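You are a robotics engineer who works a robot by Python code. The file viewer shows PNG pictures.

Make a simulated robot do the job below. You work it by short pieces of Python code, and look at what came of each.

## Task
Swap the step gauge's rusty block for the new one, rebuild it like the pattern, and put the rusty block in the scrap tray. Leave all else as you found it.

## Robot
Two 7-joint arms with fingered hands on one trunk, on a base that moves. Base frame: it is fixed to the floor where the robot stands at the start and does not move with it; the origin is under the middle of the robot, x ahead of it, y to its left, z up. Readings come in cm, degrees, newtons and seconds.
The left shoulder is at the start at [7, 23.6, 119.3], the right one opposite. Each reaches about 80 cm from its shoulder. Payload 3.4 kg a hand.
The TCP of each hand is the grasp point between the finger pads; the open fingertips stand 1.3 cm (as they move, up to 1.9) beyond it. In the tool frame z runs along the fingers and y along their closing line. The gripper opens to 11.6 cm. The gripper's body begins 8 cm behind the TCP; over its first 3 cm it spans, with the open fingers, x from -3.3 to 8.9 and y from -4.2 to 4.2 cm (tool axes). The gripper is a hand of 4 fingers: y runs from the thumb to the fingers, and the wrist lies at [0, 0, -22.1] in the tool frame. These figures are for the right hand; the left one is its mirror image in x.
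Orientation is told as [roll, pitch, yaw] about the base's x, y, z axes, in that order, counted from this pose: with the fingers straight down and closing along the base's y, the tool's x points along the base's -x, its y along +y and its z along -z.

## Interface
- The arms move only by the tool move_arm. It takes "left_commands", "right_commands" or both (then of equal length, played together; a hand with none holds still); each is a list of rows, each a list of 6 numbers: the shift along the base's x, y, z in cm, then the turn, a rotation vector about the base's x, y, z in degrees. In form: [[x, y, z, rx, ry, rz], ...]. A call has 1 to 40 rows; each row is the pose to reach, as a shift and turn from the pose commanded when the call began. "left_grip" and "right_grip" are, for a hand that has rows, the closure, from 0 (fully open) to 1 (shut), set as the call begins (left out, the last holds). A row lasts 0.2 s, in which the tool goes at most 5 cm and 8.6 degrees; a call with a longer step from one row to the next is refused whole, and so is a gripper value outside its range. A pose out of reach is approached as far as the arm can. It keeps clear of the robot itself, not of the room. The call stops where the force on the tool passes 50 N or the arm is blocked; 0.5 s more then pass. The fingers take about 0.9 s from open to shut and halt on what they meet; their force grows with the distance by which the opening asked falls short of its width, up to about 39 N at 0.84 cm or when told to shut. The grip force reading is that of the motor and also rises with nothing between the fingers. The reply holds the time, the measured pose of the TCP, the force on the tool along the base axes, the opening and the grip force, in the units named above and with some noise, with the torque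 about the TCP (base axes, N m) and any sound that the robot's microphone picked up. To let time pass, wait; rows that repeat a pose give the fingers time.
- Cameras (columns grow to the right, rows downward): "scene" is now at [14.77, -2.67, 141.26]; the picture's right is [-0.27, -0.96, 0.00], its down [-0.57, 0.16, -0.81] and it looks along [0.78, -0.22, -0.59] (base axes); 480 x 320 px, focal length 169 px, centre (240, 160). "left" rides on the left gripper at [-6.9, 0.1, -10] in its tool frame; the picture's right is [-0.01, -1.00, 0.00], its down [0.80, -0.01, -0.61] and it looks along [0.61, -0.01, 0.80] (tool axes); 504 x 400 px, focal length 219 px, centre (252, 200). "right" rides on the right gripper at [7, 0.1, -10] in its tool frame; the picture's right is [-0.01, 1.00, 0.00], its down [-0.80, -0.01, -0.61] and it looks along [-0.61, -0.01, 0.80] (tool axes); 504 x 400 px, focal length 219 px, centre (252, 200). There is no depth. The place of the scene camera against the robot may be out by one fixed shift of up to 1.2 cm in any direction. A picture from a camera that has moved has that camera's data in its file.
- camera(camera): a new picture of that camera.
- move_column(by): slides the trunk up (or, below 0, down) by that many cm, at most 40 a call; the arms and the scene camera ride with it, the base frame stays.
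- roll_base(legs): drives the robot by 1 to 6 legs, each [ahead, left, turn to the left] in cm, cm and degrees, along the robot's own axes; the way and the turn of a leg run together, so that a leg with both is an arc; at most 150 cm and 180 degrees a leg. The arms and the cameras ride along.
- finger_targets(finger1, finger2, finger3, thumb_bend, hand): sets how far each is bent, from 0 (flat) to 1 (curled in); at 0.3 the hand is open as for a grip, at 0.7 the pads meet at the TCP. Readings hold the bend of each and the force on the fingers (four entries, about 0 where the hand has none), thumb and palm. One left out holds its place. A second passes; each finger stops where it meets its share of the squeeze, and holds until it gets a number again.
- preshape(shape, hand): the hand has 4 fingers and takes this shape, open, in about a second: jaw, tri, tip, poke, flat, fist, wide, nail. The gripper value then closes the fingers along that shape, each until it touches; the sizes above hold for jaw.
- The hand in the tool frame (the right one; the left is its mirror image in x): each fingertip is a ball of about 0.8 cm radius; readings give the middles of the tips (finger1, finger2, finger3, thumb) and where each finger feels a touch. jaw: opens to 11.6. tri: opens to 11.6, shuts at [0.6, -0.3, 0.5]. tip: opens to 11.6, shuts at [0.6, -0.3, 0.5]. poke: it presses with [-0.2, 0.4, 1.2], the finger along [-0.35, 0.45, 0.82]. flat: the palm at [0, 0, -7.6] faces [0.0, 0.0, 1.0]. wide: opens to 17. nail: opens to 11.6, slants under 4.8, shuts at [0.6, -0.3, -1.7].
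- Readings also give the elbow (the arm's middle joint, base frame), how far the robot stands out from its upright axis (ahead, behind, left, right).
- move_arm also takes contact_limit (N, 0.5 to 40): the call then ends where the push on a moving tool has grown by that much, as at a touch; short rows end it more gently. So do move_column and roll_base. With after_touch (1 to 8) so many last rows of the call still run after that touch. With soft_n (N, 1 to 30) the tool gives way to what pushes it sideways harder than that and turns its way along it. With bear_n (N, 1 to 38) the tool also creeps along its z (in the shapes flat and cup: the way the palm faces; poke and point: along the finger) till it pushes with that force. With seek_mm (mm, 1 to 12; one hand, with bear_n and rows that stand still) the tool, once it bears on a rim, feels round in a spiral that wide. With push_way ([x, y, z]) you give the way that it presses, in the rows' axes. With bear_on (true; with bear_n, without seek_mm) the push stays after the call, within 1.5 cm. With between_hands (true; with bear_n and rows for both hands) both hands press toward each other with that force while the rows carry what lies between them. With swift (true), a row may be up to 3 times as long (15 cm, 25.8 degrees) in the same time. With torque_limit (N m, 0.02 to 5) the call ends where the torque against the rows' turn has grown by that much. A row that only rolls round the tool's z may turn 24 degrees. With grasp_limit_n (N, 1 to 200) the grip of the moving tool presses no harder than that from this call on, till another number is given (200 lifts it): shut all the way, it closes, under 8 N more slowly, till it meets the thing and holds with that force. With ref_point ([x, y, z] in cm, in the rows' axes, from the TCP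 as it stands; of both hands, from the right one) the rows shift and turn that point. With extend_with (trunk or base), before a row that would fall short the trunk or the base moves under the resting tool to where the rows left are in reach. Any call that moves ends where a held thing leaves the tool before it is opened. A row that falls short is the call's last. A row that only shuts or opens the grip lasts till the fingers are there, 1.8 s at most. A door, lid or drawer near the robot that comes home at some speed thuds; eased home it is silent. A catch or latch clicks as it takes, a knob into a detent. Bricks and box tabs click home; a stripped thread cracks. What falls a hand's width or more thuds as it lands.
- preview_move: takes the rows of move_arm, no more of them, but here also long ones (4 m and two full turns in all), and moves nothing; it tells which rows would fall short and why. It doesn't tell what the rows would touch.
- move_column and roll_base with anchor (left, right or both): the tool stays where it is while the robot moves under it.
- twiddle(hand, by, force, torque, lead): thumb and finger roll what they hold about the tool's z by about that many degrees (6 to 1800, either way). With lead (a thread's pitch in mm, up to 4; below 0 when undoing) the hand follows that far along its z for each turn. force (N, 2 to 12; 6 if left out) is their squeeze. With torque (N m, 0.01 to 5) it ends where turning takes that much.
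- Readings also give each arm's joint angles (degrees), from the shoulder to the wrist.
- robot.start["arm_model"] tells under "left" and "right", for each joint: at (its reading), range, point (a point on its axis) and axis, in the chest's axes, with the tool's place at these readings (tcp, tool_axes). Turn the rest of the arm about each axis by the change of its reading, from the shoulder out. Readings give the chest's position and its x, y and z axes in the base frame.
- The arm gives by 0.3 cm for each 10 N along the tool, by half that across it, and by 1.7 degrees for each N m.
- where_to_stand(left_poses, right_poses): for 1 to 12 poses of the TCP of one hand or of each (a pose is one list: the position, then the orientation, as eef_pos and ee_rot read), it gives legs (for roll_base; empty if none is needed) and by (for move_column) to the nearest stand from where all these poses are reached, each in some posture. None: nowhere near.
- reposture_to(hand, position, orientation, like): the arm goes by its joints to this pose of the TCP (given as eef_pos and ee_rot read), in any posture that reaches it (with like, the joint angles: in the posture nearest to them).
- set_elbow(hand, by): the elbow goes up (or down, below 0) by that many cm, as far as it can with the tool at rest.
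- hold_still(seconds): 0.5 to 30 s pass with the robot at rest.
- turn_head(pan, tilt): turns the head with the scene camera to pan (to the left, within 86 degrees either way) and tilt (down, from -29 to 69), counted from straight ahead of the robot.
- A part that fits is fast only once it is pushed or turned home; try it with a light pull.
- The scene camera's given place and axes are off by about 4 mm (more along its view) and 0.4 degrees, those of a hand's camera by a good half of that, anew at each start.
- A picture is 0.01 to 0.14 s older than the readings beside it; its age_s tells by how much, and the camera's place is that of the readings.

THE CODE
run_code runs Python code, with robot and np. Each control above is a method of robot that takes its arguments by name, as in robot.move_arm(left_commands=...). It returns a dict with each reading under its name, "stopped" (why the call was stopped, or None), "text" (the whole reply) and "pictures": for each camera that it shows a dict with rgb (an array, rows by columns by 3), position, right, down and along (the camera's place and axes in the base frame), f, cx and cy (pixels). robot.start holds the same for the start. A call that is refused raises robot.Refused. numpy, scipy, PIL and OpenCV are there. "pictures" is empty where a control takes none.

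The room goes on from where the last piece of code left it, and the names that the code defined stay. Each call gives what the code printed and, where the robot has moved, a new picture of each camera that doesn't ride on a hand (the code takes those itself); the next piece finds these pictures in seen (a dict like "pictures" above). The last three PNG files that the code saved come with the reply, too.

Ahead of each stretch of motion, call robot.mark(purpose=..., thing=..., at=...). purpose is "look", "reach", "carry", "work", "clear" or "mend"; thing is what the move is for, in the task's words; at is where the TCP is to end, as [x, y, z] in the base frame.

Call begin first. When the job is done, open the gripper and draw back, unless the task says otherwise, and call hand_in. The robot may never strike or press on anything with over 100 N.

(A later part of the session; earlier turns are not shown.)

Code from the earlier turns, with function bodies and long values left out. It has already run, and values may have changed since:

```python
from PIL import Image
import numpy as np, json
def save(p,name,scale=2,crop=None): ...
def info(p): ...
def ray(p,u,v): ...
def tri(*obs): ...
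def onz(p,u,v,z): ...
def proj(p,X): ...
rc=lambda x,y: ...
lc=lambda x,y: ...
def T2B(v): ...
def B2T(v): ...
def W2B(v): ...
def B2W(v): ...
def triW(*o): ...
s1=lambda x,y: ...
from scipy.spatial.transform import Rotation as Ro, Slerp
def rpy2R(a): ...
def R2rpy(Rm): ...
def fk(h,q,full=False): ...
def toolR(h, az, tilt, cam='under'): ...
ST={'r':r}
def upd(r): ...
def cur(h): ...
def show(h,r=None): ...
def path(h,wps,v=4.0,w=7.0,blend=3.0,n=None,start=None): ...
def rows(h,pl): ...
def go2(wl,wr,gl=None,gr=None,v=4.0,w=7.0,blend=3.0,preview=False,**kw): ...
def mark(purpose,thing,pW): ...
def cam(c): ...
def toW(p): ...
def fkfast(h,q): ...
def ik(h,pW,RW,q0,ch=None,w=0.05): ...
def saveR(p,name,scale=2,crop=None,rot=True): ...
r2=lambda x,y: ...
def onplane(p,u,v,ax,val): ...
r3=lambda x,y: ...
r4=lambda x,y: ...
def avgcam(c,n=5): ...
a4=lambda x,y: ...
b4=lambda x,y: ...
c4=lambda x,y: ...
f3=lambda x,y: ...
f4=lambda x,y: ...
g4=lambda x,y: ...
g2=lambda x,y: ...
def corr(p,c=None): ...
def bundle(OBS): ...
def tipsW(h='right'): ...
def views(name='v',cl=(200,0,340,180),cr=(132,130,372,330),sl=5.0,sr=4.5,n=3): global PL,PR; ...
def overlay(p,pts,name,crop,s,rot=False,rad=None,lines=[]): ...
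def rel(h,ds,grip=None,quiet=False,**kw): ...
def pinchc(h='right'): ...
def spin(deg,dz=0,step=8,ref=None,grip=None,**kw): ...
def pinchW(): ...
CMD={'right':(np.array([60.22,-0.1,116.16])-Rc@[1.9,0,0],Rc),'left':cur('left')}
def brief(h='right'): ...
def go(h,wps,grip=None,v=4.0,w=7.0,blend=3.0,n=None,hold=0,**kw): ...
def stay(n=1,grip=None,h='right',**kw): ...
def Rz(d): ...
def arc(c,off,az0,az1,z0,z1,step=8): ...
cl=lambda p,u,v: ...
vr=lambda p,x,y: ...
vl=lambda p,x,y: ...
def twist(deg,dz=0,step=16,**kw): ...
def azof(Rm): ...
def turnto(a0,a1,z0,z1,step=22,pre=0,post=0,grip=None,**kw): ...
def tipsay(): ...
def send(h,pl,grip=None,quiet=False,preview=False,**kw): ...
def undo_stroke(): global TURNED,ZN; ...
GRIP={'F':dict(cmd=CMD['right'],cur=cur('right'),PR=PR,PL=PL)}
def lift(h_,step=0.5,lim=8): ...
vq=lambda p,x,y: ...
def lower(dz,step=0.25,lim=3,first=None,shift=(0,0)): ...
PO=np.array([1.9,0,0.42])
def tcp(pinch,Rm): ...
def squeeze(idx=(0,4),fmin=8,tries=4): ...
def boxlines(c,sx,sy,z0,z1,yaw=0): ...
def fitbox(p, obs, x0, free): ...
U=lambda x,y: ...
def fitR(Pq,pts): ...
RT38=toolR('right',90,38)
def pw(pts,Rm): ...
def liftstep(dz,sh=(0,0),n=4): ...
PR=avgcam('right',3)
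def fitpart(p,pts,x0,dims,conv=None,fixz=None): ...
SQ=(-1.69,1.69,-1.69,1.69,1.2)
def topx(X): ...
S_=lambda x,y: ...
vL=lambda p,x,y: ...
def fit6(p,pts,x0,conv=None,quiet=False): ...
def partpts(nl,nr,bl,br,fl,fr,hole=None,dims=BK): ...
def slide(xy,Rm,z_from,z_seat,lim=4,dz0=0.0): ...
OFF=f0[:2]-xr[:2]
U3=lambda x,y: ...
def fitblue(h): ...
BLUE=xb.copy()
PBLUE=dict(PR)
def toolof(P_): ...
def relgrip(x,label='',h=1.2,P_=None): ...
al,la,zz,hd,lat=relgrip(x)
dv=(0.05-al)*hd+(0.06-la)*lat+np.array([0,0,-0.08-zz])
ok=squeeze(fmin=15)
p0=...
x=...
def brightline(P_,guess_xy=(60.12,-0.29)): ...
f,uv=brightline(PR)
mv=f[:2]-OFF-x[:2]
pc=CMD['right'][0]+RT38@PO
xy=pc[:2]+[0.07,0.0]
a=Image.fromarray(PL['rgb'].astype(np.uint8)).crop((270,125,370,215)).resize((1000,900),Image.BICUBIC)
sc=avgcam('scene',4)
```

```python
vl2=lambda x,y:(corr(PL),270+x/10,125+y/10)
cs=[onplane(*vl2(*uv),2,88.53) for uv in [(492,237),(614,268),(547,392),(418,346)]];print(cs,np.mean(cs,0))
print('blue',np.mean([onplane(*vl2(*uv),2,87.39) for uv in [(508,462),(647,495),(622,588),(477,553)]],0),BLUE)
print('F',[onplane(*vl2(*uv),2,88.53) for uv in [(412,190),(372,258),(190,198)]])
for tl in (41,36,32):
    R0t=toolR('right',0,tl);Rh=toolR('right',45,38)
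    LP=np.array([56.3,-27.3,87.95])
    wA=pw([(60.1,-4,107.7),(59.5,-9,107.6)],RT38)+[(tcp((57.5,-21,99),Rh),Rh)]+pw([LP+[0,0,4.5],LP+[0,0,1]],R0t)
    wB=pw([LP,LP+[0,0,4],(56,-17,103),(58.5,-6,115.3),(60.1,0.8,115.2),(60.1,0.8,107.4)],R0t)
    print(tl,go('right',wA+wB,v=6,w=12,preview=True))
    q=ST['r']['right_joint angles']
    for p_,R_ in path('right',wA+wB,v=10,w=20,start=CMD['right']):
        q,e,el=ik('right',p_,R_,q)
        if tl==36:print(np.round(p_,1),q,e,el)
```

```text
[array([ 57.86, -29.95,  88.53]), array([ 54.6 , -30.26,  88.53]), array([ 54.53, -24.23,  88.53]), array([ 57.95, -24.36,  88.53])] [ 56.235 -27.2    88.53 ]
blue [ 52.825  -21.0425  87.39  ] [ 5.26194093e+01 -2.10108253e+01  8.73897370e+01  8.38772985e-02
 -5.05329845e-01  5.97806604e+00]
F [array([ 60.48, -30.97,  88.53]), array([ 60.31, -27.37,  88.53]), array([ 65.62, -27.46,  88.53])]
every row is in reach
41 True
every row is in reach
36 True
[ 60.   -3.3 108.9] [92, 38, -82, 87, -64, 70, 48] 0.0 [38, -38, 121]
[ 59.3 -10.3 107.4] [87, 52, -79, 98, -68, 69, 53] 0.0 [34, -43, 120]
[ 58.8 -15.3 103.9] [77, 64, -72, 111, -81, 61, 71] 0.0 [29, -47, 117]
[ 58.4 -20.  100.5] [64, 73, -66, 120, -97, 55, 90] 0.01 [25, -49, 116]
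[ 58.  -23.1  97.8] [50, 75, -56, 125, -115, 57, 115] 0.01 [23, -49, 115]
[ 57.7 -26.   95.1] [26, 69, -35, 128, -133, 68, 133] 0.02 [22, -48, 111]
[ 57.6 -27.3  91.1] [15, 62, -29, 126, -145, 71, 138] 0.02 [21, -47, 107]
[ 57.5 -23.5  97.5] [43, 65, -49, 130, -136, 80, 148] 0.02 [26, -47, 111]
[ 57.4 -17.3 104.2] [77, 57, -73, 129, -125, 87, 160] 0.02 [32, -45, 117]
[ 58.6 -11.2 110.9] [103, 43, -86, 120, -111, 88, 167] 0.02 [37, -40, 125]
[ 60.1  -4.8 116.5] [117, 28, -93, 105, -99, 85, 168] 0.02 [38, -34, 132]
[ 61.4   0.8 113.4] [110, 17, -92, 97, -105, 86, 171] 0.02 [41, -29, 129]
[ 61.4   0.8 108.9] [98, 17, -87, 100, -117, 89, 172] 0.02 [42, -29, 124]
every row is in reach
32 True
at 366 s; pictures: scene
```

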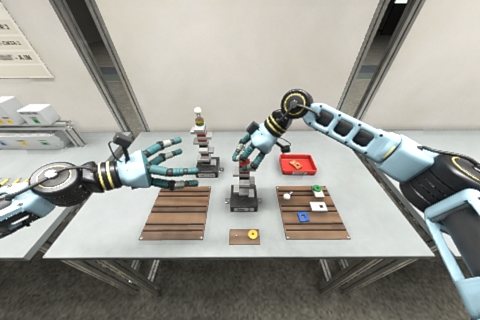

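```python
R036=toolR('right',0,36);Rh=toolR('right',45,38)
LP=np.array([56.05,-27.4,87.95])
mark('clear','red spacer',tcp((60,-6,107.7),RT38))
stay(2,grip=0.42,quiet=True)
mark('reach','gauge block (tongue left)',tcp(LP,R036))
wA=pw([(60.1,-4,107.7),(59.5,-9,107.6)],RT38)+[(tcp((57.5,-21,99),Rh),Rh)]+pw([LP+[0,0,4.5],LP+[0,0,1.5]],R036)
go('right',wA,v=3.6,w=7.5,blend=2.0,hold=1)
views('v',cl=(260,110,390,230),sl=6);tipsay()
```

```text
t 371.3 p [ 57.39 -27.06  90.87] err [ 0.05  0.34 -0.04] [ 0.2 -0.1  0.1] F [ 0.5 -0.8 -0.1] T [-0.01 -0.01 -0.01] w 6.69 ff [0.1, 0.0, 0.0, 0.0, 0.0, 0.1] q [63, 75, -85, 126, -141, 58, 156]
   tips [[1.97, 4.18, 0.49], [-1.97, 4.09, 0.5], [-1.95, -4.03, 0.61], [1.88, -4.14, 0.33]] touch None
at 371 s; pictures: scene, v.png
```

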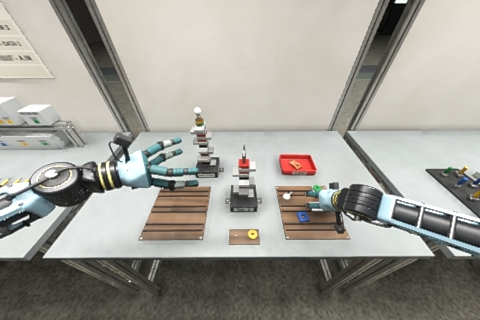

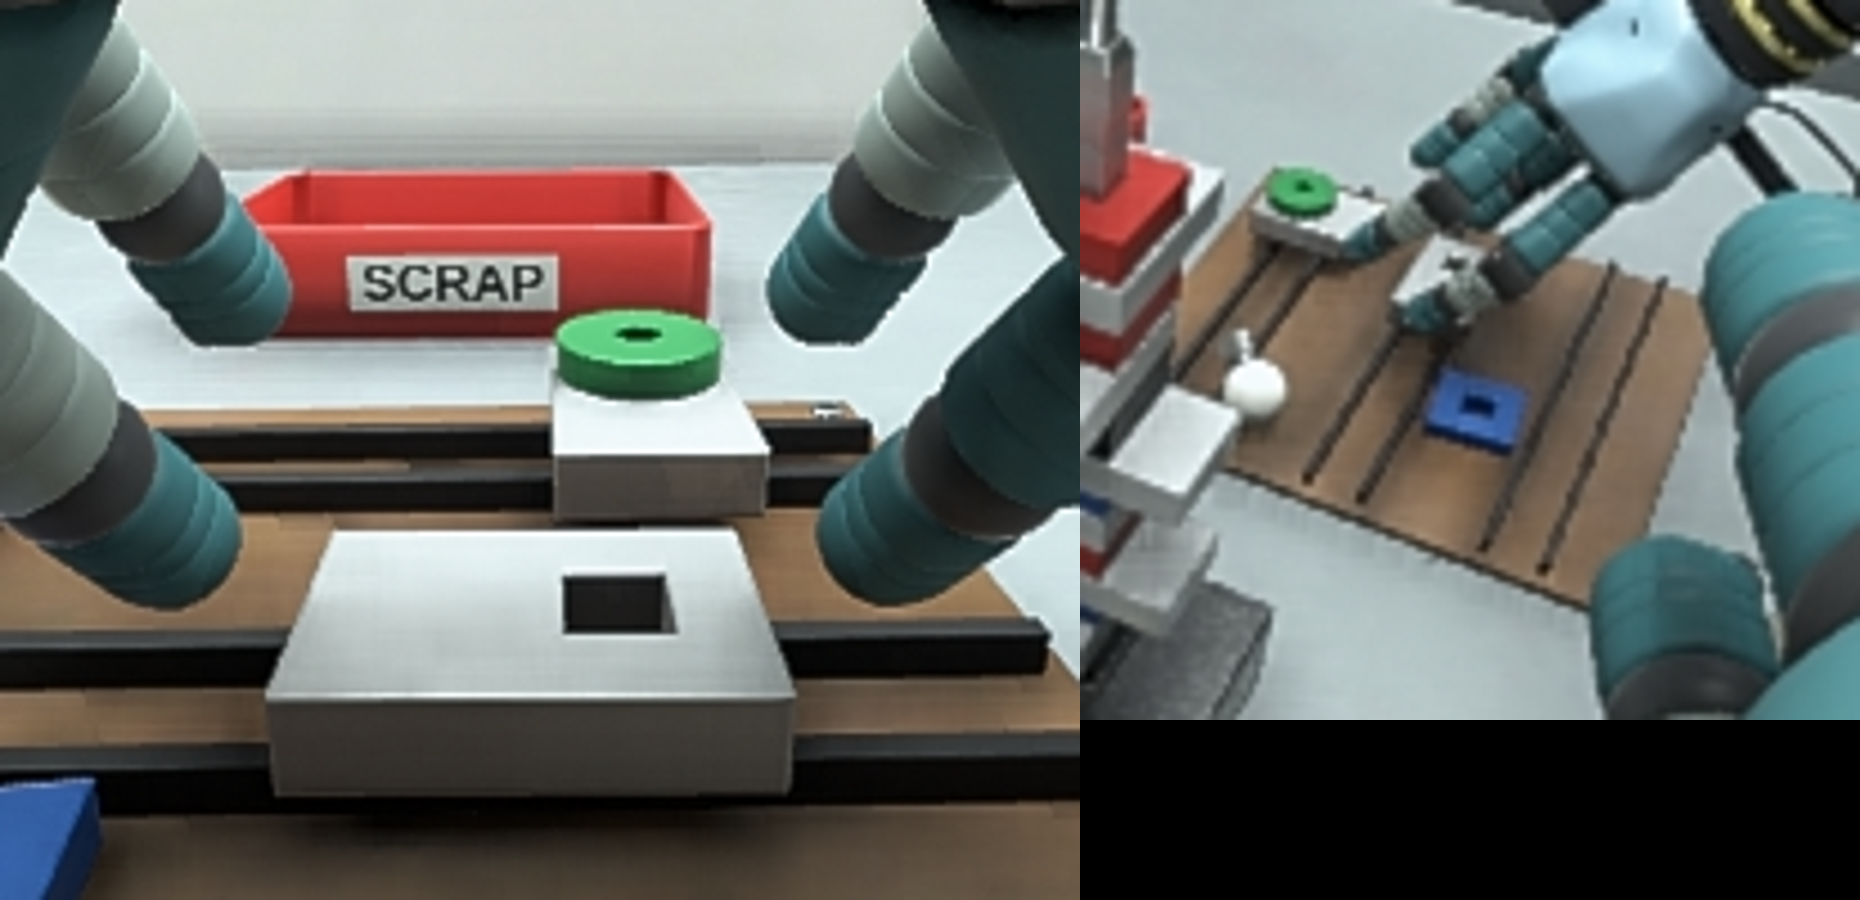

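```python
BKL=(-3.69,1.69,-1.69,1.69,1.2)
x=fit6(PR,partpts((266,700),(796,697),(274,797),(790,794),(334,531),(737,529),[(563,635),(679,634),(563,575),(667,573)],BKL),[56.2,-28.2,88.5,0,0,-90])
al,la,zz,hd,lat=relgrip(x)
print('rails',[onplane(*vr(PR,*uv),2,87.33) for uv in [(100,648),(100,632),(950,637),(950,621),(180,768),(180,746),(950,760),(950,736)]])
print('F near face',[onplane(*vr(PR,*uv),2,z) for uv,z in [((554,457),88.53),((769,456),88.53),((554,520),87.33),((765,517),87.33)]])
print('green',[onplane(*vr(PR,*uv),2,89.33) for uv in [(638,333),(556,336),(722,336),(638,361),(638,310)]])
```

```text
fit6 [55.9, -27.95, 88.57, -0.27, -0.38, -91.08] rms 0.23
 along 0.15 lat -0.97 z above mid 1.29 yaw rel -1.6
rails [array([ 56.93, -21.29,  87.33]), array([ 57.28, -21.14,  87.33]), array([ 56.92, -32.41,  87.33]), array([ 57.27, -32.56,  87.33]), array([ 54.73, -23.09,  87.33]), array([ 55.07, -22.97,  87.33]), array([ 54.69, -31.5 ,  87.33]), array([ 55.06, -31.65,  87.33])]
F near face [array([ 60.05, -27.3 ,  88.53]), array([ 59.98, -30.68,  88.53]), array([ 60.22, -27.29,  87.33]), array([ 60.23, -30.74,  87.33])]
green [array([ 63.94, -29.01,  89.33]), array([ 63.81, -27.42,  89.33]), array([ 63.69, -30.59,  89.33]), array([ 62.3 , -28.84,  89.33]), array([ 65.53, -29.18,  89.33])]
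at 371 s; pictures: none, as the robot has not moved
```

```python
pc=CMD['right'][0]+R036@PO;dv=(0.05-al)*hd+(-0.95-la)*lat+np.array([0,0,-0.08-zz]);print(dv)
RL1=toolR('right',-1.0,36)
pl=[(tcp(pc+dv*[1,1,k],RL1),RL1) for k in (0.3,0.6,0.85,1.0)]
send('right',pl,contact_limit=5)
stay(5,grip=1,grasp_limit_n=24,quiet=True)
print(squeeze(fmin=20));brief()
views('v',cl=(260,110,390,230),sl=6);tipsay()
```

```text
[-0.10263481 -0.0160933  -1.37242949]
t 372.6 p [ 57.29 -27.28  89.37] err [ 0.05  0.16 -0.16] [ 0.3 -0.   0. ] F [0.1 0.3 0.3] T [-0.05  0.01  0.04] w 6.69 ff [0.0, 0.1, 0.1, 0.0, 0.0, 0.0] q [61, 74, -86, 125, -144, 58, 158]
True
t 375.8 p [ 57.29 -27.29  89.34] err [ 0.06  0.15 -0.19] [ 0.4 -0.  -0. ] F [ 0.1 -0.4  0.1] T [-0.01 -0.01  0.  ] w 3.08 ff [22.5, 0.0, 0.1, 0.0, 22.5, 0.0] q [61, 74, -86, 125, -144, 58, 158]
   tips [[1.91, 3.22, 0.54], [-1.93, 0.49, 0.39], [-1.87, -0.4, 0.42], [1.91, -3.14, 0.41]] touch [[1.89, 2.78, 0.55], None, None, [1.91, -2.6, 0.43]]
at 376 s; pictures: scene, v.png
```

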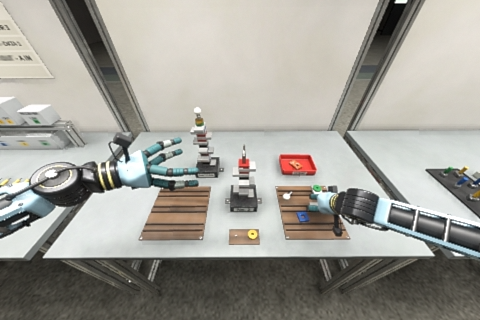

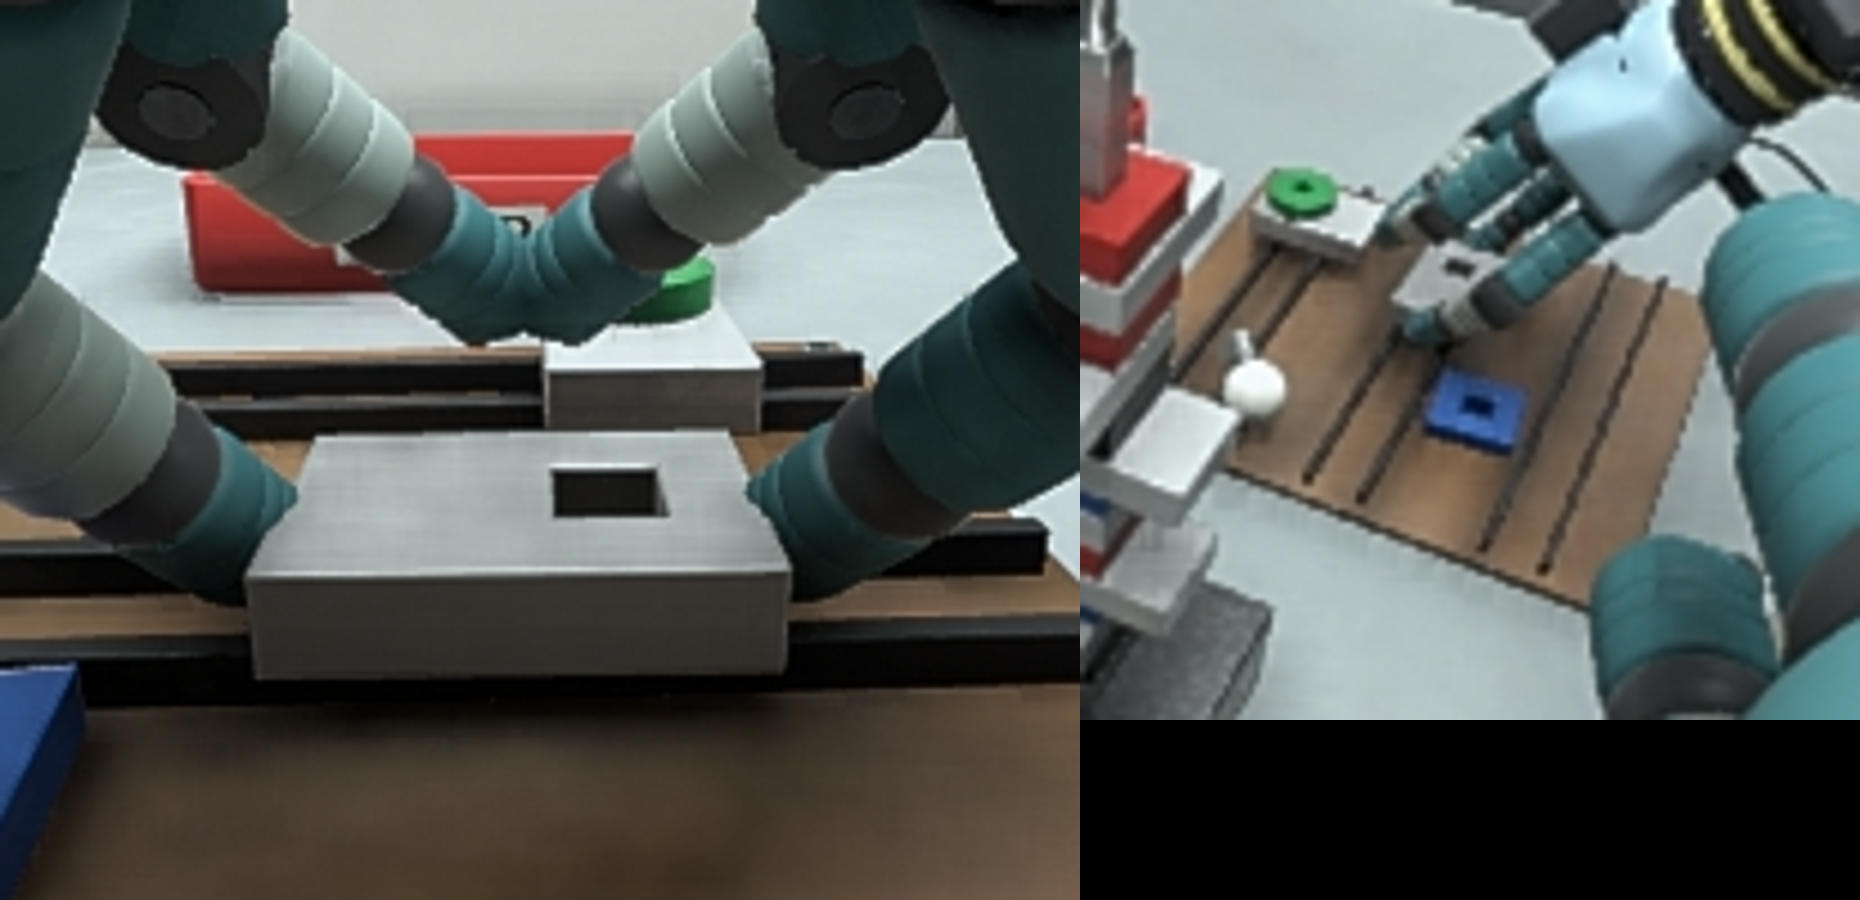

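```python
x=fit6(PR,partpts((246,576),(791,572),(256,680),(784,674),(317,436),(728,432),[(552,518),(669,517),(553,468),(658,467)],BKL),[56.2,-28.2,88.5,0,0,-90])
al,la,zz,hd,lat=relgrip(x)
p0=CMD['right'][0]+RL1@PO
tgt=np.array([60.14+al-0.08,-0.06-la-0.25]);print(tgt)
mark('carry','gauge block (tongue left)',tcp((tgt[0],tgt[1],107.3),R036))
wp=pw([p0+[0,0,4]],RL1)+pw([(56.5,-18,103),(59,-8,115.3),(tgt[0],tgt[1],115.1)],R036)
if go('right',wp,v=2.5,blend=2.5,preview=True):
    go('right',wp,v=2.5,blend=2.5,hold=2)
    views('v',cr=(112,130,392,400),sr=3.6);tipsay()
```

```text
fit6 [55.96, -27.96, 88.56, -0.02, -0.42, -91.32] rms 0.29
 along 0.01 lat -0.85 z above mid -0.06 yaw rel -1.0
[60.07237959  0.53624413]
every row is in reach
t 381.7 p [ 61.3    0.81 116.51] err [-0.06  0.27 -0.05] [0.1 0.1 0.5] F [ 0.1  0.1 -1.6] T [-0.01 -0.03 -0.04] w 3.08 ff [23.0, 0.1, 0.0, 0.1, 23.2, 0.0] q [96, 15, -72, 96, -118, 101, 164]
   tips [[1.91, 3.22, 0.54], [-1.93, 0.49, 0.39], [-1.87, -0.4, 0.42], [1.8, -3.09, 0.33]] touch [[1.89, 2.79, 0.51], None, None, [1.85, -2.58, 0.41]]
at 382 s; pictures: scene, v.png
```

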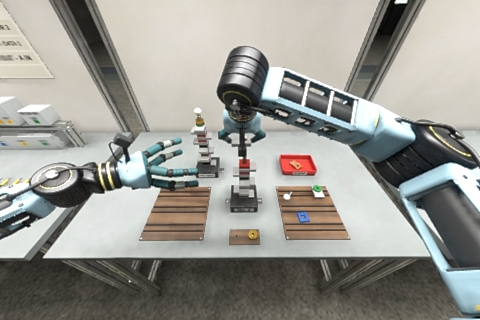

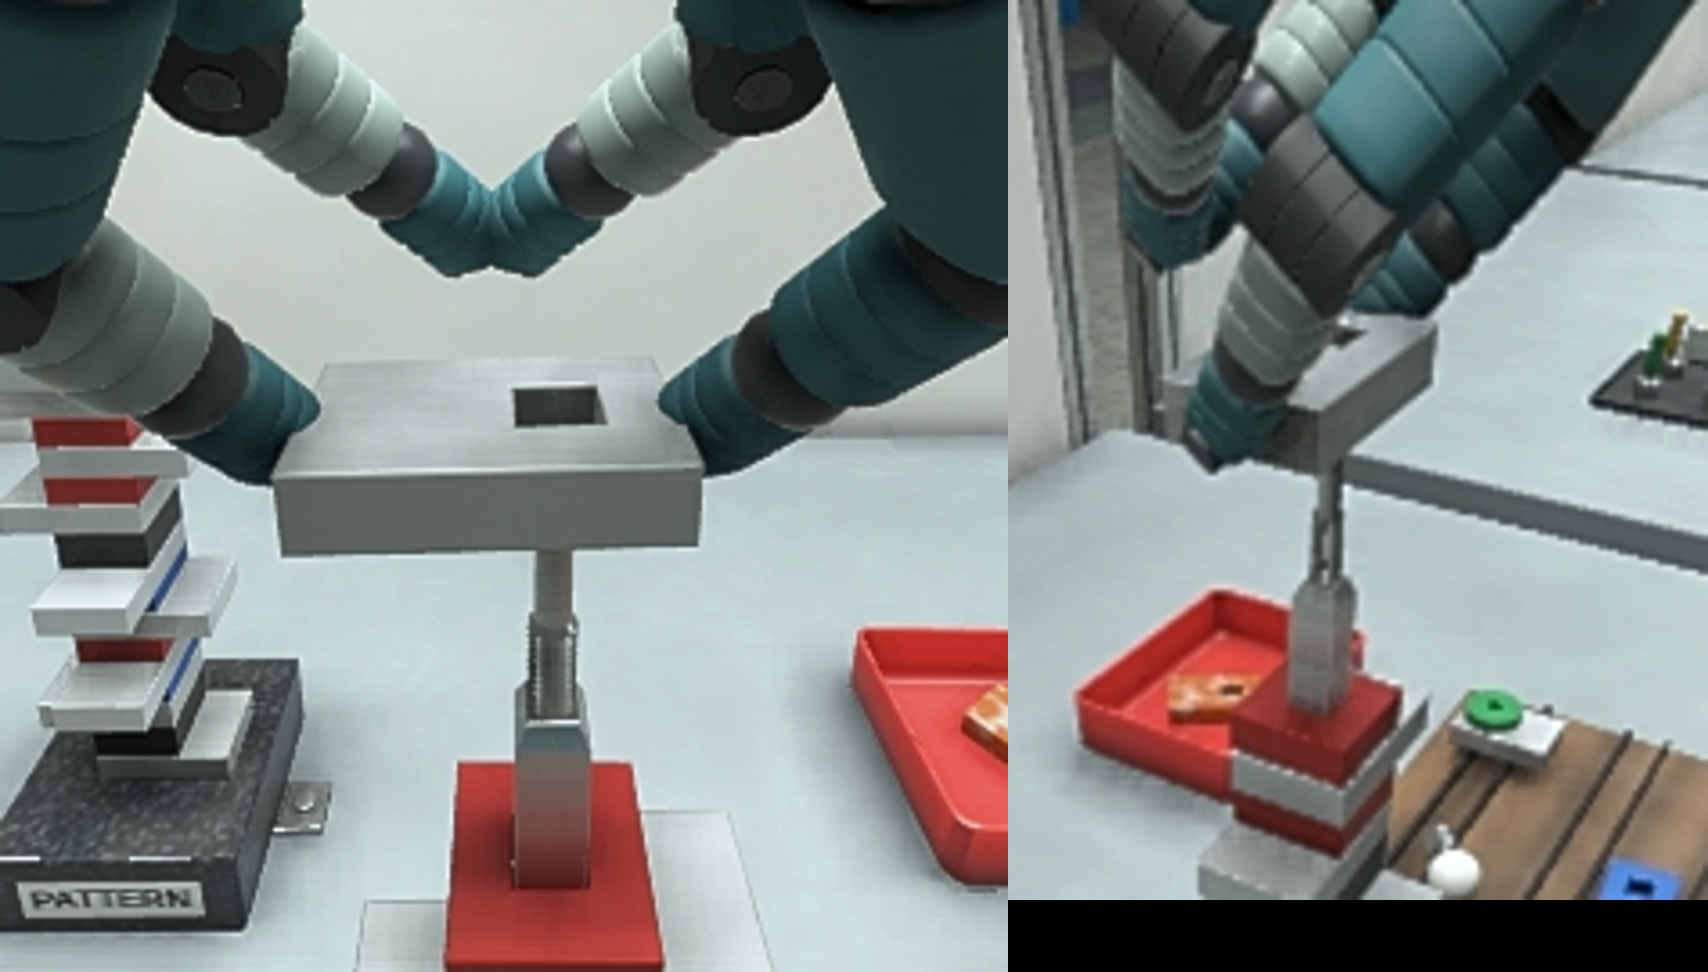

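```python
U36=lambda x,y:(504-(112+x/3.6),400-(130+y/3.6))
x=fit6(PR,partpts((274,479),(702,464),(282,557),(698,546),(326,365),(653,357),[(513,427),(608,424),(514,389),(598,386)],BKL),[60.1,0,115.7,0,0,-90],conv=U36)
xs=fitpart(PR,{(-1,-1,1):(444,964),(1,-1,1):(664,961),(-1,1,1):(458,763),(1,1,1):(633,763)},[60.1,0,106.8,-90],SQ,conv=U36)
xs2=fitpart(PR,{(-1,-1,1):(444,964),(1,-1,1):(664,961),(-1,1,1):(458,763),(1,1,1):(633,763)},[60.1,0,106.8,-90],SQ,conv=U36,fixz=106.8)
print('bright',onplane(corr(PR),*U36(553,722),2,109.9),'hole edge',onplane(corr(PR),*U36(551,889),2,xs[2]))
relgrip(x)
```

```text
fit6 [60.24, 0.05, 115.3, -1.26, 0.79, -89.65] rms 0.38
  fit [ 6.0040e+01  1.0000e-01  1.0682e+02 -9.0300e+01] res [-0.2  0.4 -0.3 -0.4  0.1 -0.   0.4  0.1]
  fit [ 6.006e+01  1.000e-01  1.068e+02 -9.030e+01] res [-0.2  0.4 -0.2 -0.4  0.1 -0.1  0.5  0.   0. ]
bright [5.983e+01 8.000e-02 1.099e+02] hole edge [ 59.42   0.11 106.82]
 along -0.09 lat -0.85 z above mid 0.18 yaw rel -0.3
at 382 s; pictures: none, as the robot has not moved
```

```python
pc=CMD['right'][0]+R036@PO;xy=pc[:2]+[-0.17,0.03]
Rq=Ro.from_euler('x',0.8,degrees=True).as_matrix()@toolR('right',-0.4,36)
r=slide(xy,Rq,115.1,107.5,dz0=0.2)
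views('v',cr=(112,130,392,400),sr=3.6);tipsay();print(pinchW())
```

```text
t 386.2 p [ 61.33   0.86 109.05] err [0.14 0.33 0.  ] [ 0.  -0.   0.1] F [1.1 0.6 1.2] T [0.   0.   0.01] w 3.07 ff [23.5, 0.1, 0.0, 0.0, 23.1, 0.0] q [89, 18, -78, 102, -125, 96, 169]
  >> stopped in row 17 (right hand): the force on the tool changed by as much as was asked; the commanded pose now lies on the row's line, as far along as the tool got []
   tips [[1.91, 3.22, 0.54], [-1.93, 0.49, 0.39], [-1.87, -0.4, 0.42], [1.8, -3.09, 0.33]] touch [[1.91, 2.76, 0.48], None, None, [1.92, -2.65, 0.37]]
[ 60.085   0.955 107.61 ]
at 386 s; pictures: scene, v.png
```

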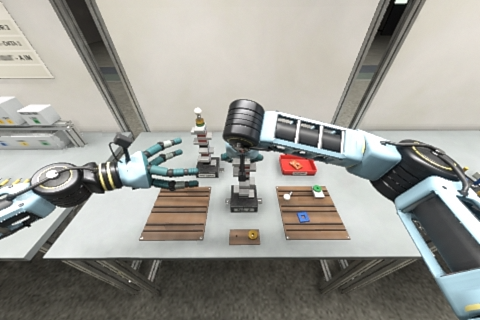

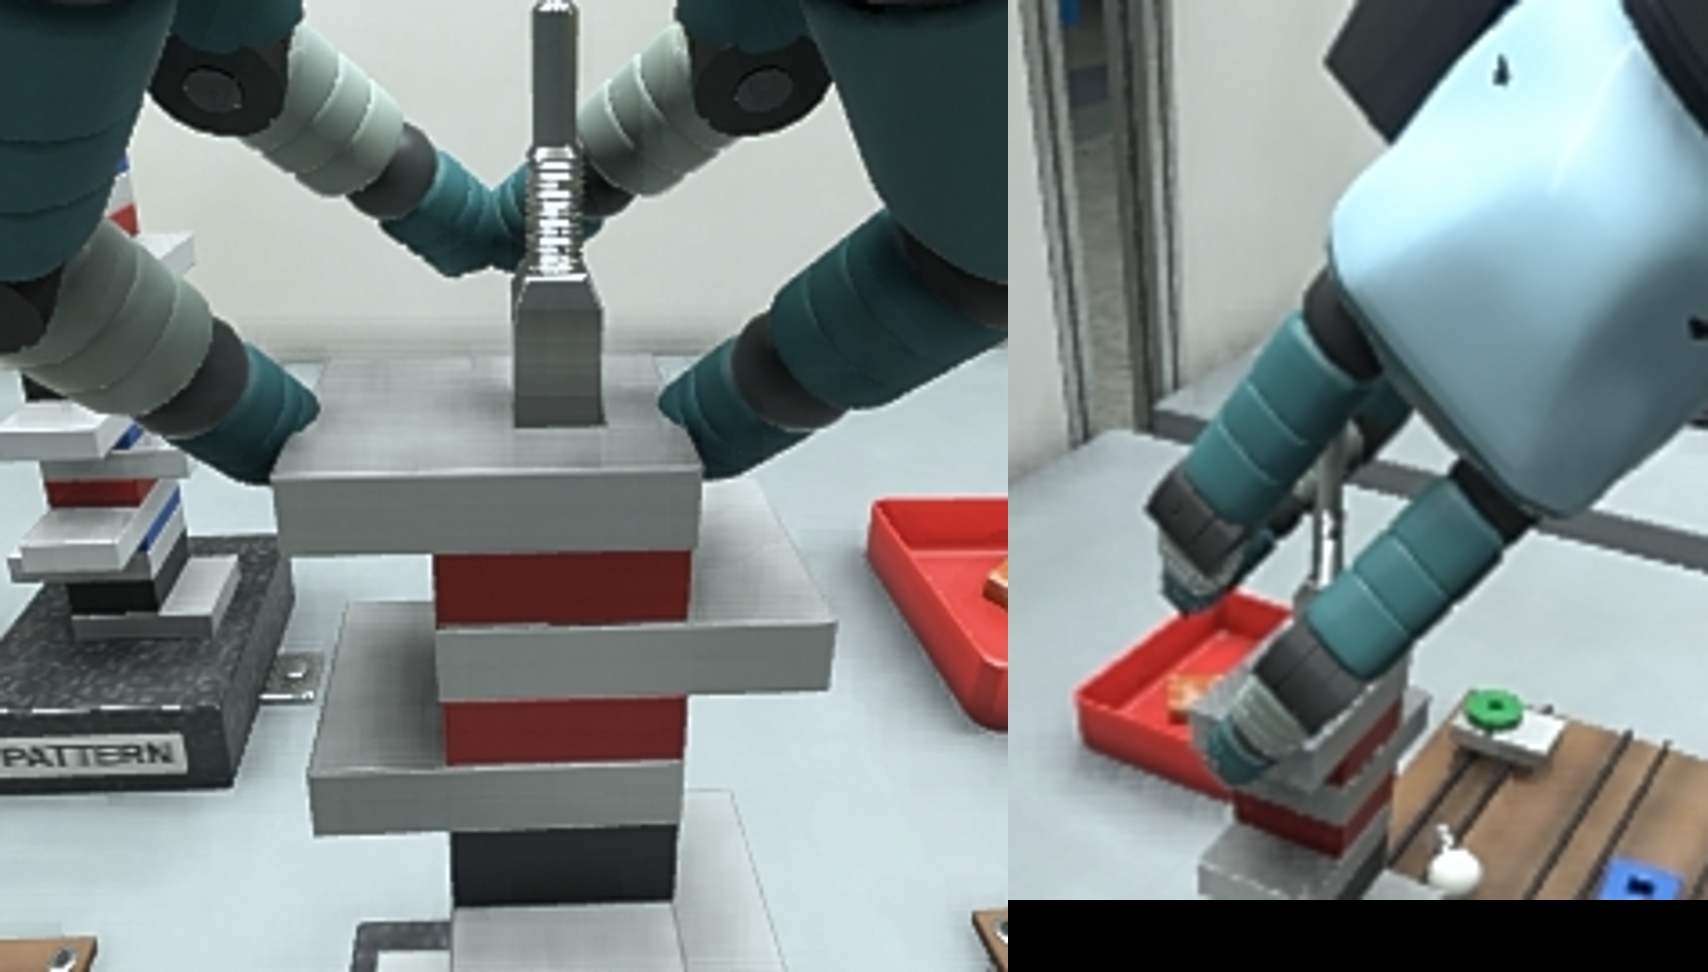

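```python
mark('clear','gauge block (tongue left)',tcp((54,0.5,109.5),R036))
r=upd(robot.preshape(shape='nail',hand='right'));brief();tipsay()
RB=toolR('right',6,20)
PON=np.array([1.9,0,-1.7])
tcn=lambda p,Rm:np.array(p,float)-Rm@PON
BP=np.array([52.55,-21.25,87.45])
mark('reach','blue spacer',tcn(BP,RB))
wp=pw([(54.2,0.6,109.5)],R036)+[(tcn((52.5,-10,106),toolR('right',4,28)),toolR('right',4,28)),(tcn(BP+[0,0,7],RB),RB),(tcn(BP+[0,0,3.0],RB),RB)]
if go('right',wp,v=3.6,blend=2.0,preview=True):
    go('right',wp,grip=0.61,v=3.6,blend=2.0,hold=1)
    views('v',cl=(260,110,390,230),sl=6,cr=(112,100,392,370),sr=3.6);tipsay();print(tipsW())
```

```text
t 387.1 p [ 61.22   0.85 109.11] err [0.03 0.31 0.06] [0.2 0.1 0.1] F [ 0.3 -0.8  0.5] T [-0.03  0.03 -0.01] w 11.53 ff [0.0, 0.0, 0.1, 0.0, 0.0, 0.0] q [89, 18, -78, 102, -125, 96, 169]
   tips [[1.88, 6.4, 0.58], [-1.96, 5.81, 0.7], [-1.92, -5.92, 0.67], [1.8, -6.26, 0.64]] touch None
every row is in reach
t 391.0 p [ 54.96 -20.67  89.37] err [ 0.05  0.33 -0.13] [0.2 0.  0.2] F [0.1 0.1 0. ] T [ 0.03 -0.03  0.04] w 4.45 ff [0.1, 0.0, 0.0, 0.0, 0.0, 0.1] q [59, 62, -75, 121, -125, 74, 145]
   tips [[1.9, 2.8, -1.48], [-1.85, 2.72, -1.46], [-1.94, -2.75, -1.45], [1.93, -2.79, -1.48]] touch None
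[[ 52.38 -18.14  90.12]
 [ 55.9  -17.84  91.38]
 [ 56.57 -23.27  91.39]
 [ 52.95 -23.7   90.09]]
at 391 s; pictures: scene, v.png
```

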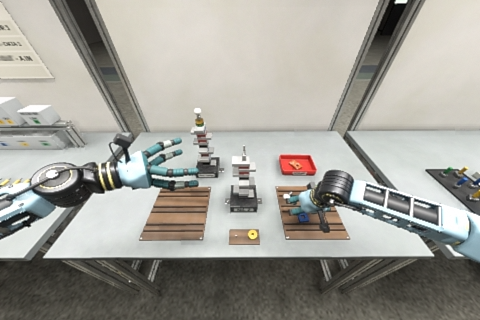

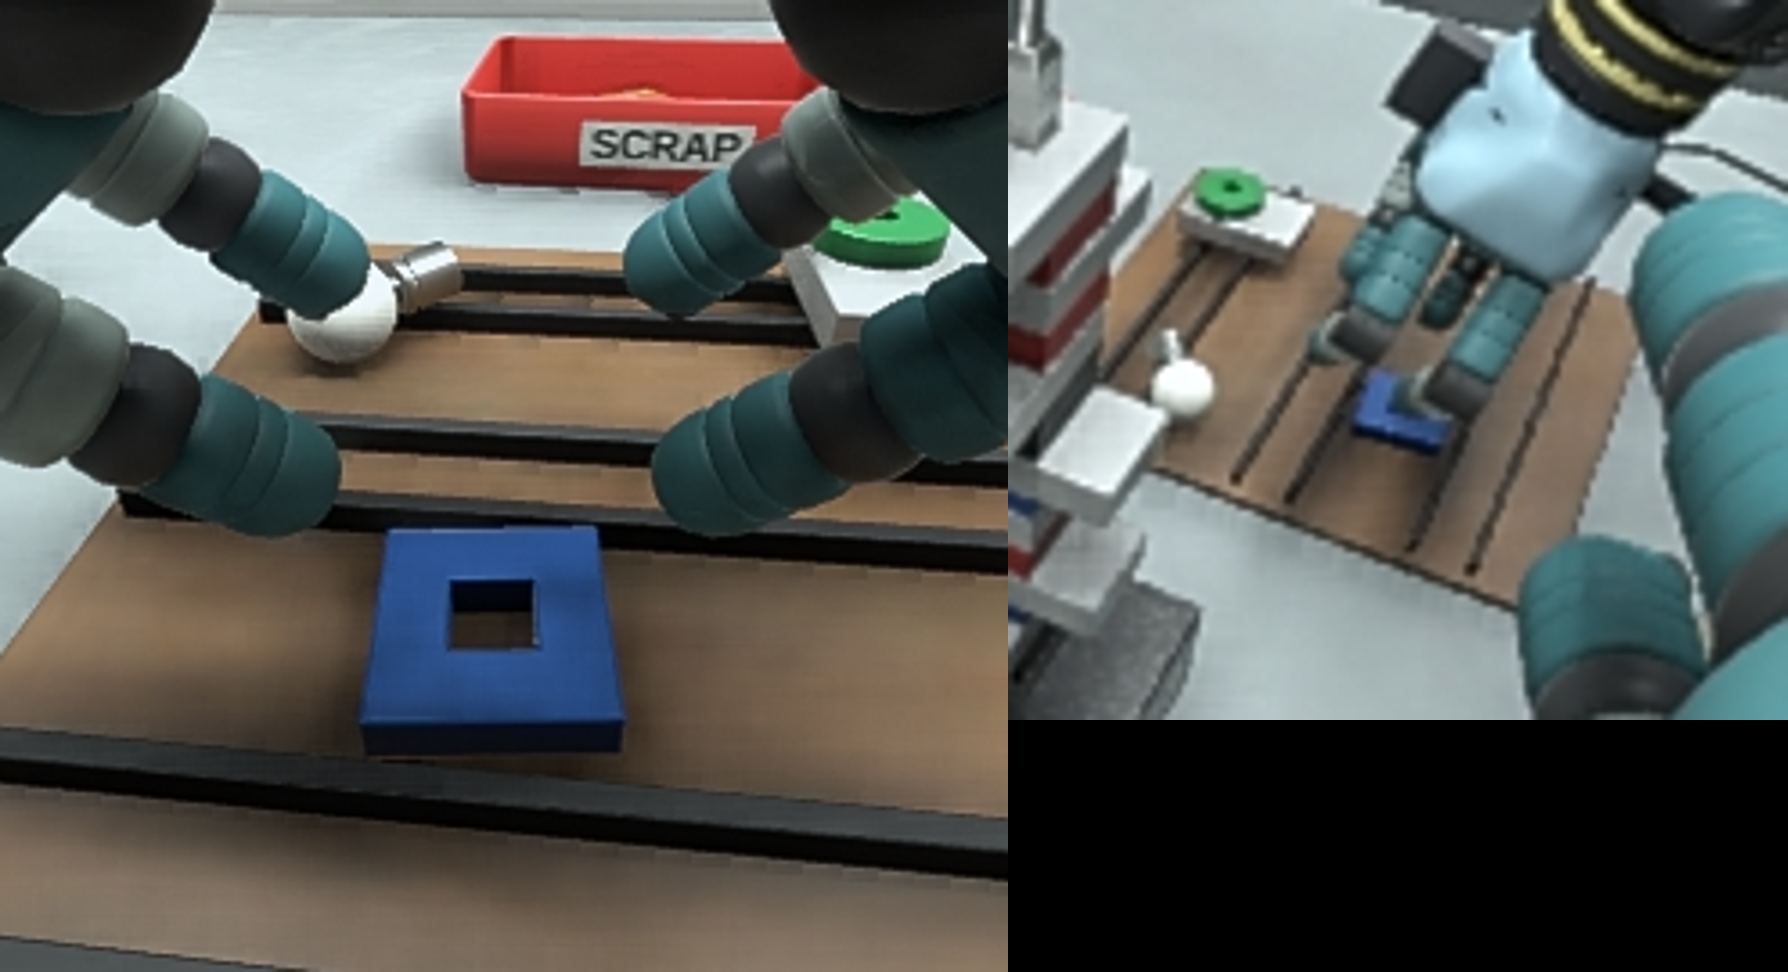

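```python
UB=lambda x,y:(504-(112+x/3.6),400-(100+y/3.6))
BLD=(-1.69,1.69,-1.69,1.69,0.8)
x=fit6(PR,partpts((360,722),(625,720),(365,756),(622,751),(388,530),(598,527),[(447,651),(541,649),(451,580),(535,579)],BLD),[52.6,-21,87.4,0,0,-84],conv=UB)
PON=np.array([1.9,0,-1.5])
p,Rm=toolof(PR);hd=Rz(x[-1])@[0,1,0];lat=Rz(x[-1])@[1,0,0];d=p+Rm@PON-x[:3];print(d@hd,d@lat,d[2],'az',np.degrees(np.arctan2(Rm[1,2],Rm[0,2])))
print('ball',onplane(corr(PR),*UB(343,310),2,87.8))
PBALL1=dict(PR)
```

```text
fit6 [52.67, -20.84, 87.61, 0.07, -0.01, -83.89] rms 0.35
-0.06576500287165492 0.11663939256895711 2.610922297714083 az 6.87970575668638
ball [ 61.01 -16.36  87.8 ]
at 391 s; pictures: none, as the robot has not moved
```

```python
pc=CMD['right'][0]+RB@PON+0.06*hd-0.06*lat
RB1=toolR('right',5.5,20)
pl=[(tcn(pc+[0,0,-z],RB1),RB1) for z in (0.7,1.4,1.9,2.2,2.4,2.6,2.8,3.0,3.2,3.4)]
r=send('right',pl,contact_limit=2.5)
views('v',cl=(260,110,390,230),sl=6,cr=(112,100,392,370),sr=3.6);tipsay();print(tipsW())
```

```text
t 393.4 p [ 55.04 -20.61  86.97] err [ 0.08  0.35 -0.  ] [0.2 0.2 0.2] F [ 0.2 -0.2  2.5] T [-0.1   0.04 -0.01] w 4.45 ff [0.1, 0.0, 0.0, 0.0, 1.9, 0.0] q [56, 60, -76, 118, -128, 72, 146]
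  >> stopped in row 9 (right hand): the force on the tool changed by as much as was asked; the commanded pose now lies on the row's line, as far along as the tool got []
   tips [[1.9, 2.8, -1.48], [-1.85, 2.72, -1.46], [-1.94, -2.75, -1.45], [1.87, -2.81, -1.39]] touch [None, None, None, [2.3, -2.8, -0.55]]
[[ 52.49 -18.05  87.73]
 [ 56.01 -17.79  88.98]
 [ 56.64 -23.22  88.98]
 [ 53.1  -23.63  87.64]]
at 393 s; pictures: scene, v.png
```

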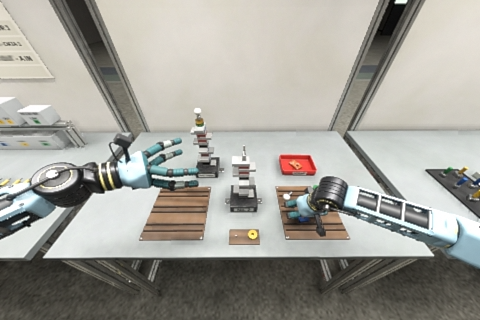

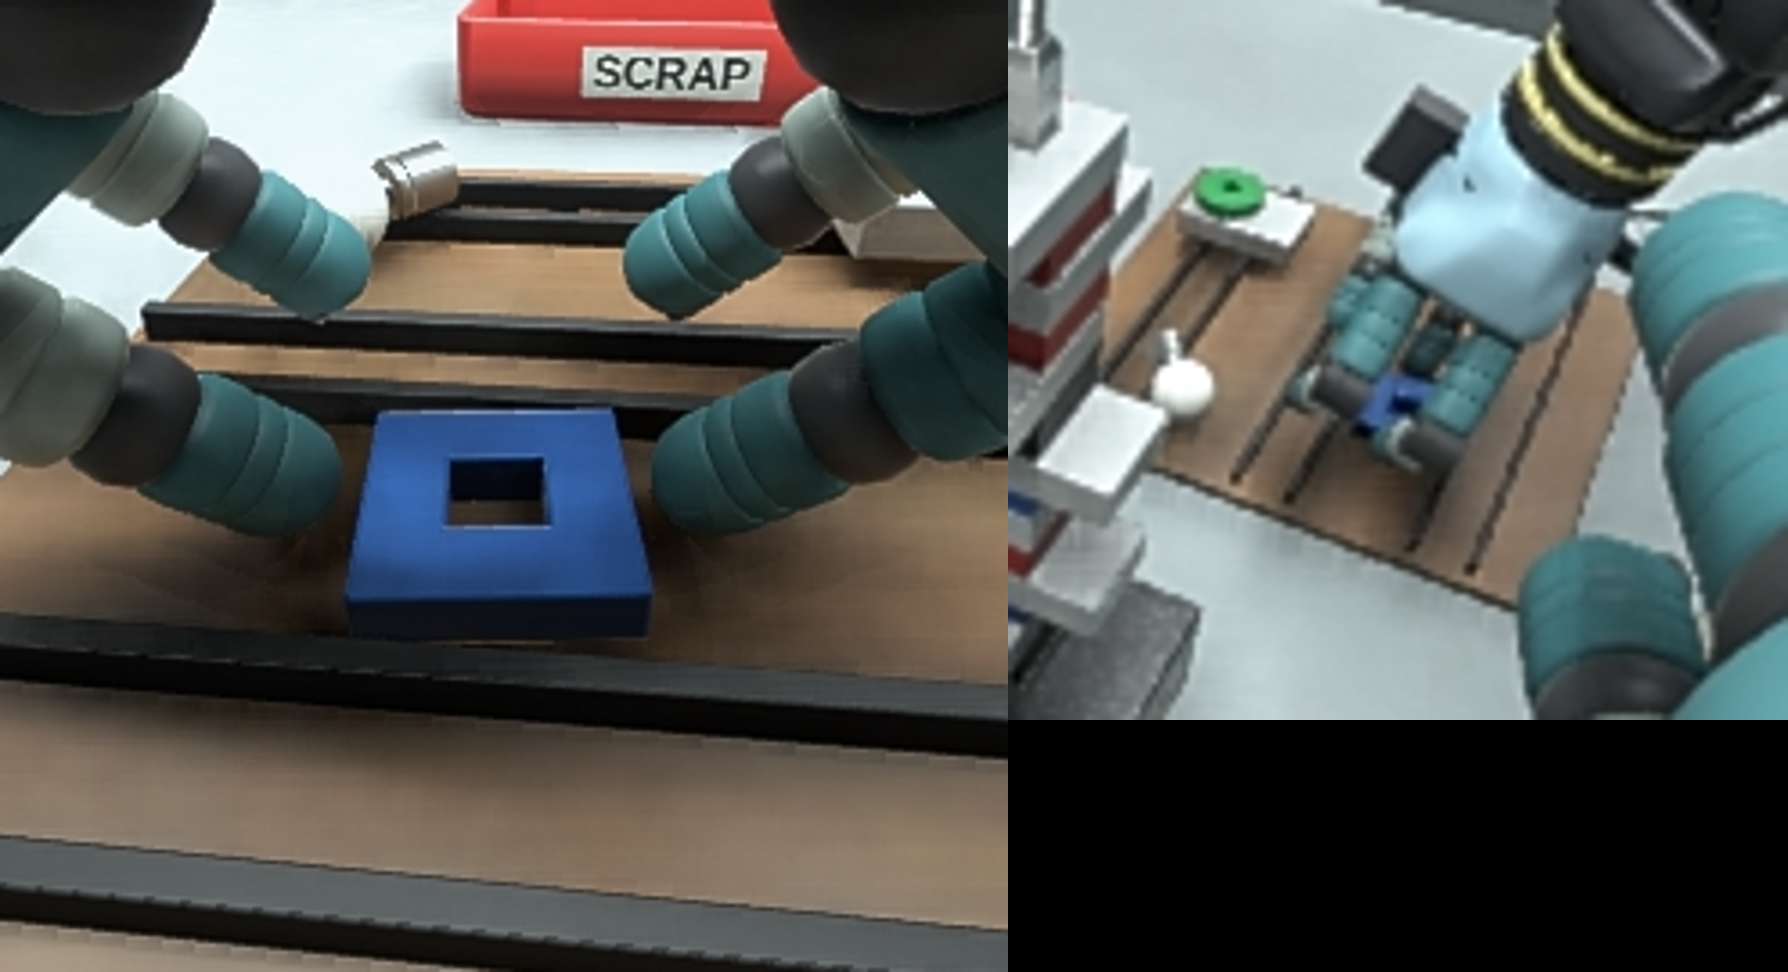

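```python
p0=CMD['right'][0]
r=send('right',[(p0+[0,0,-0.1],RB1)]*5,grip=1,grasp_limit_n=12)
print(squeeze(fmin=9));brief()
views('v',cl=(260,110,390,230),sl=6,cr=(112,100,392,370),sr=3.6);tipsay();print(tipsW())
GRIP['blue']=dict(cmd=CMD['right'],cur=cur('right'),PR=dict(PR),PL=dict(PL))
```

```text
t 394.9 p [ 55.07 -20.61  86.92] err [0.12 0.35 0.05] [0.3 0.2 0.2] F [ 0.  -0.2  0.8] T [0.02 0.04 0.  ] w 2.15 ff [0.7, 0.1, 0.0, 0.0, 0.4, 0.0] q [56, 60, -76, 118, -128, 72, 146]
True
t 396.7 p [ 54.96 -20.73  86.91] err [0.   0.22 0.04] [0.3 0.2 0.2] F [-0.   0.4  3.2] T [-0.03  0.08 -0.01] w 1.48 ff [9.8, 0.0, 0.0, 0.0, 9.6, 0.0] q [56, 60, -76, 118, -128, 72, 146]
   tips [[1.94, 1.86, -1.83], [-1.87, 0.65, -1.83], [-1.84, -0.44, -1.85], [1.8, -1.84, -1.88]] touch [[1.77, 1.73, -1.0], None, None, [2.01, -1.64, -0.98]]
[[ 52.34 -19.13  87.98]
 [ 56.03 -19.99  89.27]
 [ 56.1  -21.07  89.27]
 [ 52.82 -22.8   88.06]]
at 397 s; pictures: scene, v.png
```

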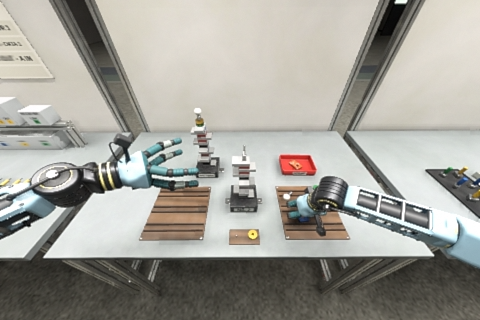

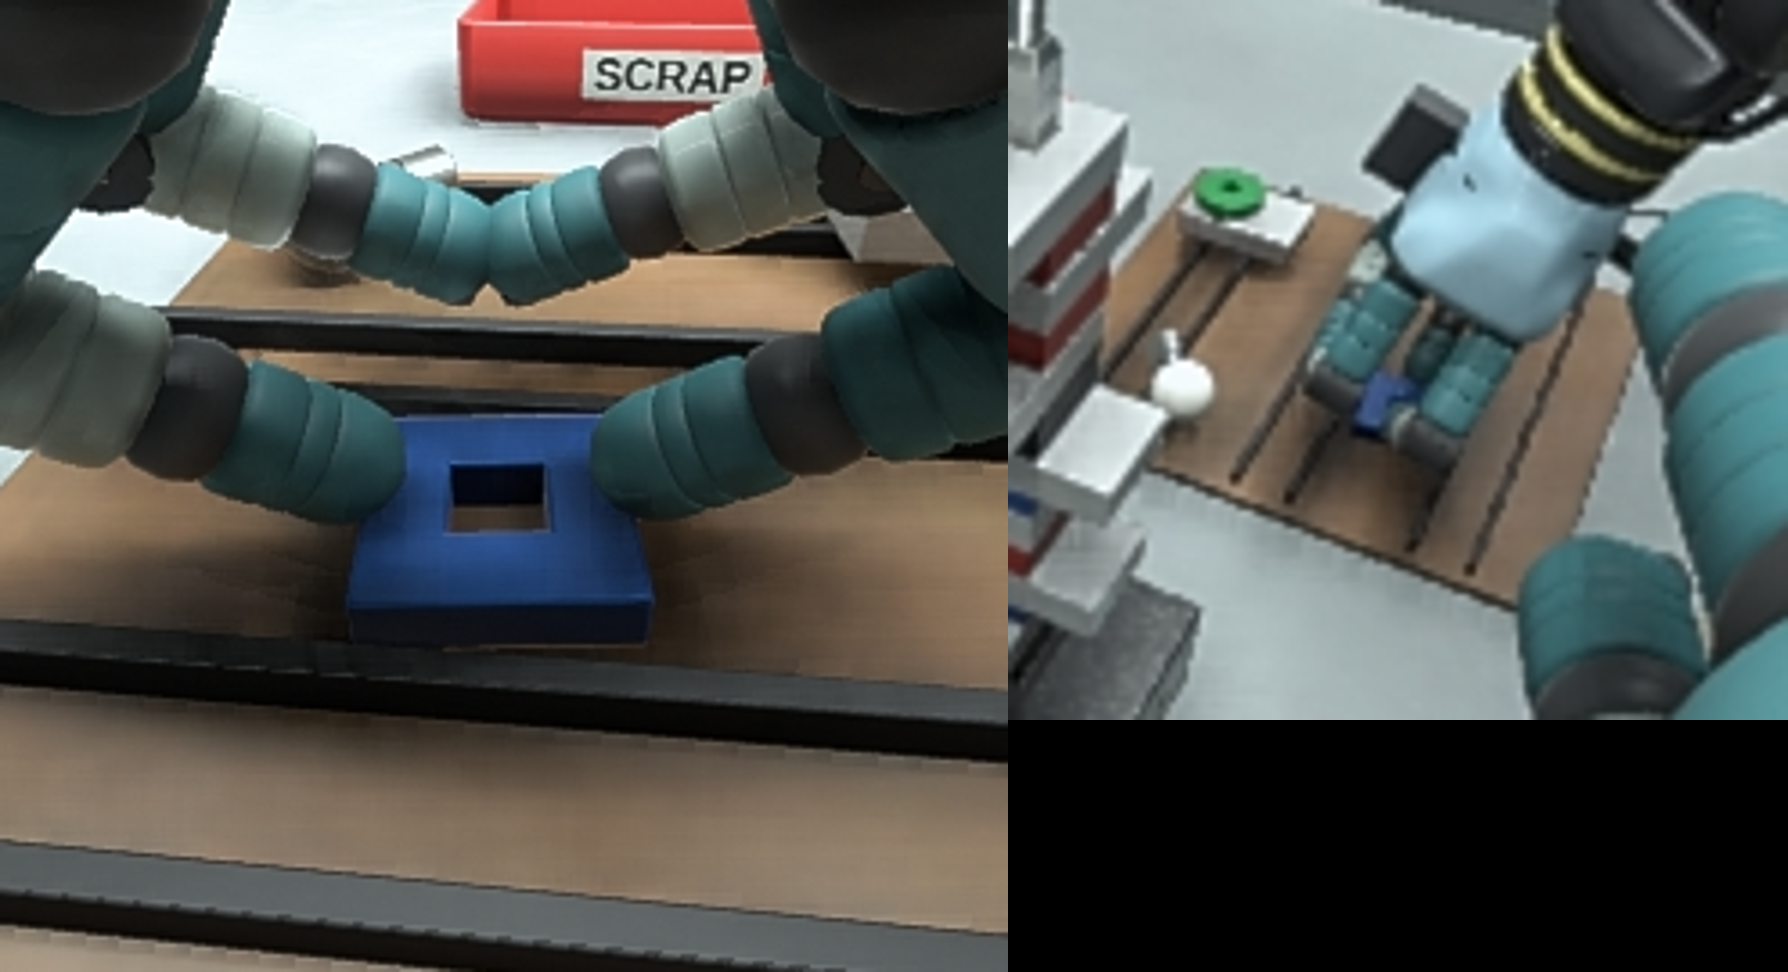

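```python
mark('carry','blue spacer',tcn((60.1,-0.3,109.0),toolR('right',0,20)))
liftstep(1.3,n=3)
views('v',cl=(260,110,390,230),sl=6,cr=(112,100,392,370),sr=3.6);tipsay()
```

```text
t 397.9 p [ 55.26 -20.64  88.01] err [ 0.3   0.32 -0.16] [0.3 0.1 0.2] F [ 0.  -0.2  0. ] T [ 0.01 -0.02  0.01] w 1.45 ff [3.4, 0.0, 0.1, 0.1, 3.4, 0.0] q [57, 60, -76, 119, -127, 73, 145]
   tips [[1.94, 1.86, -1.83], [-1.85, 0.7, -1.88], [-1.98, -0.48, -1.67], [1.9, -1.92, -1.8]] touch [[1.82, 1.71, -0.98], None, None, [1.87, -1.72, -0.95]]
at 398 s; pictures: scene, v.png
```

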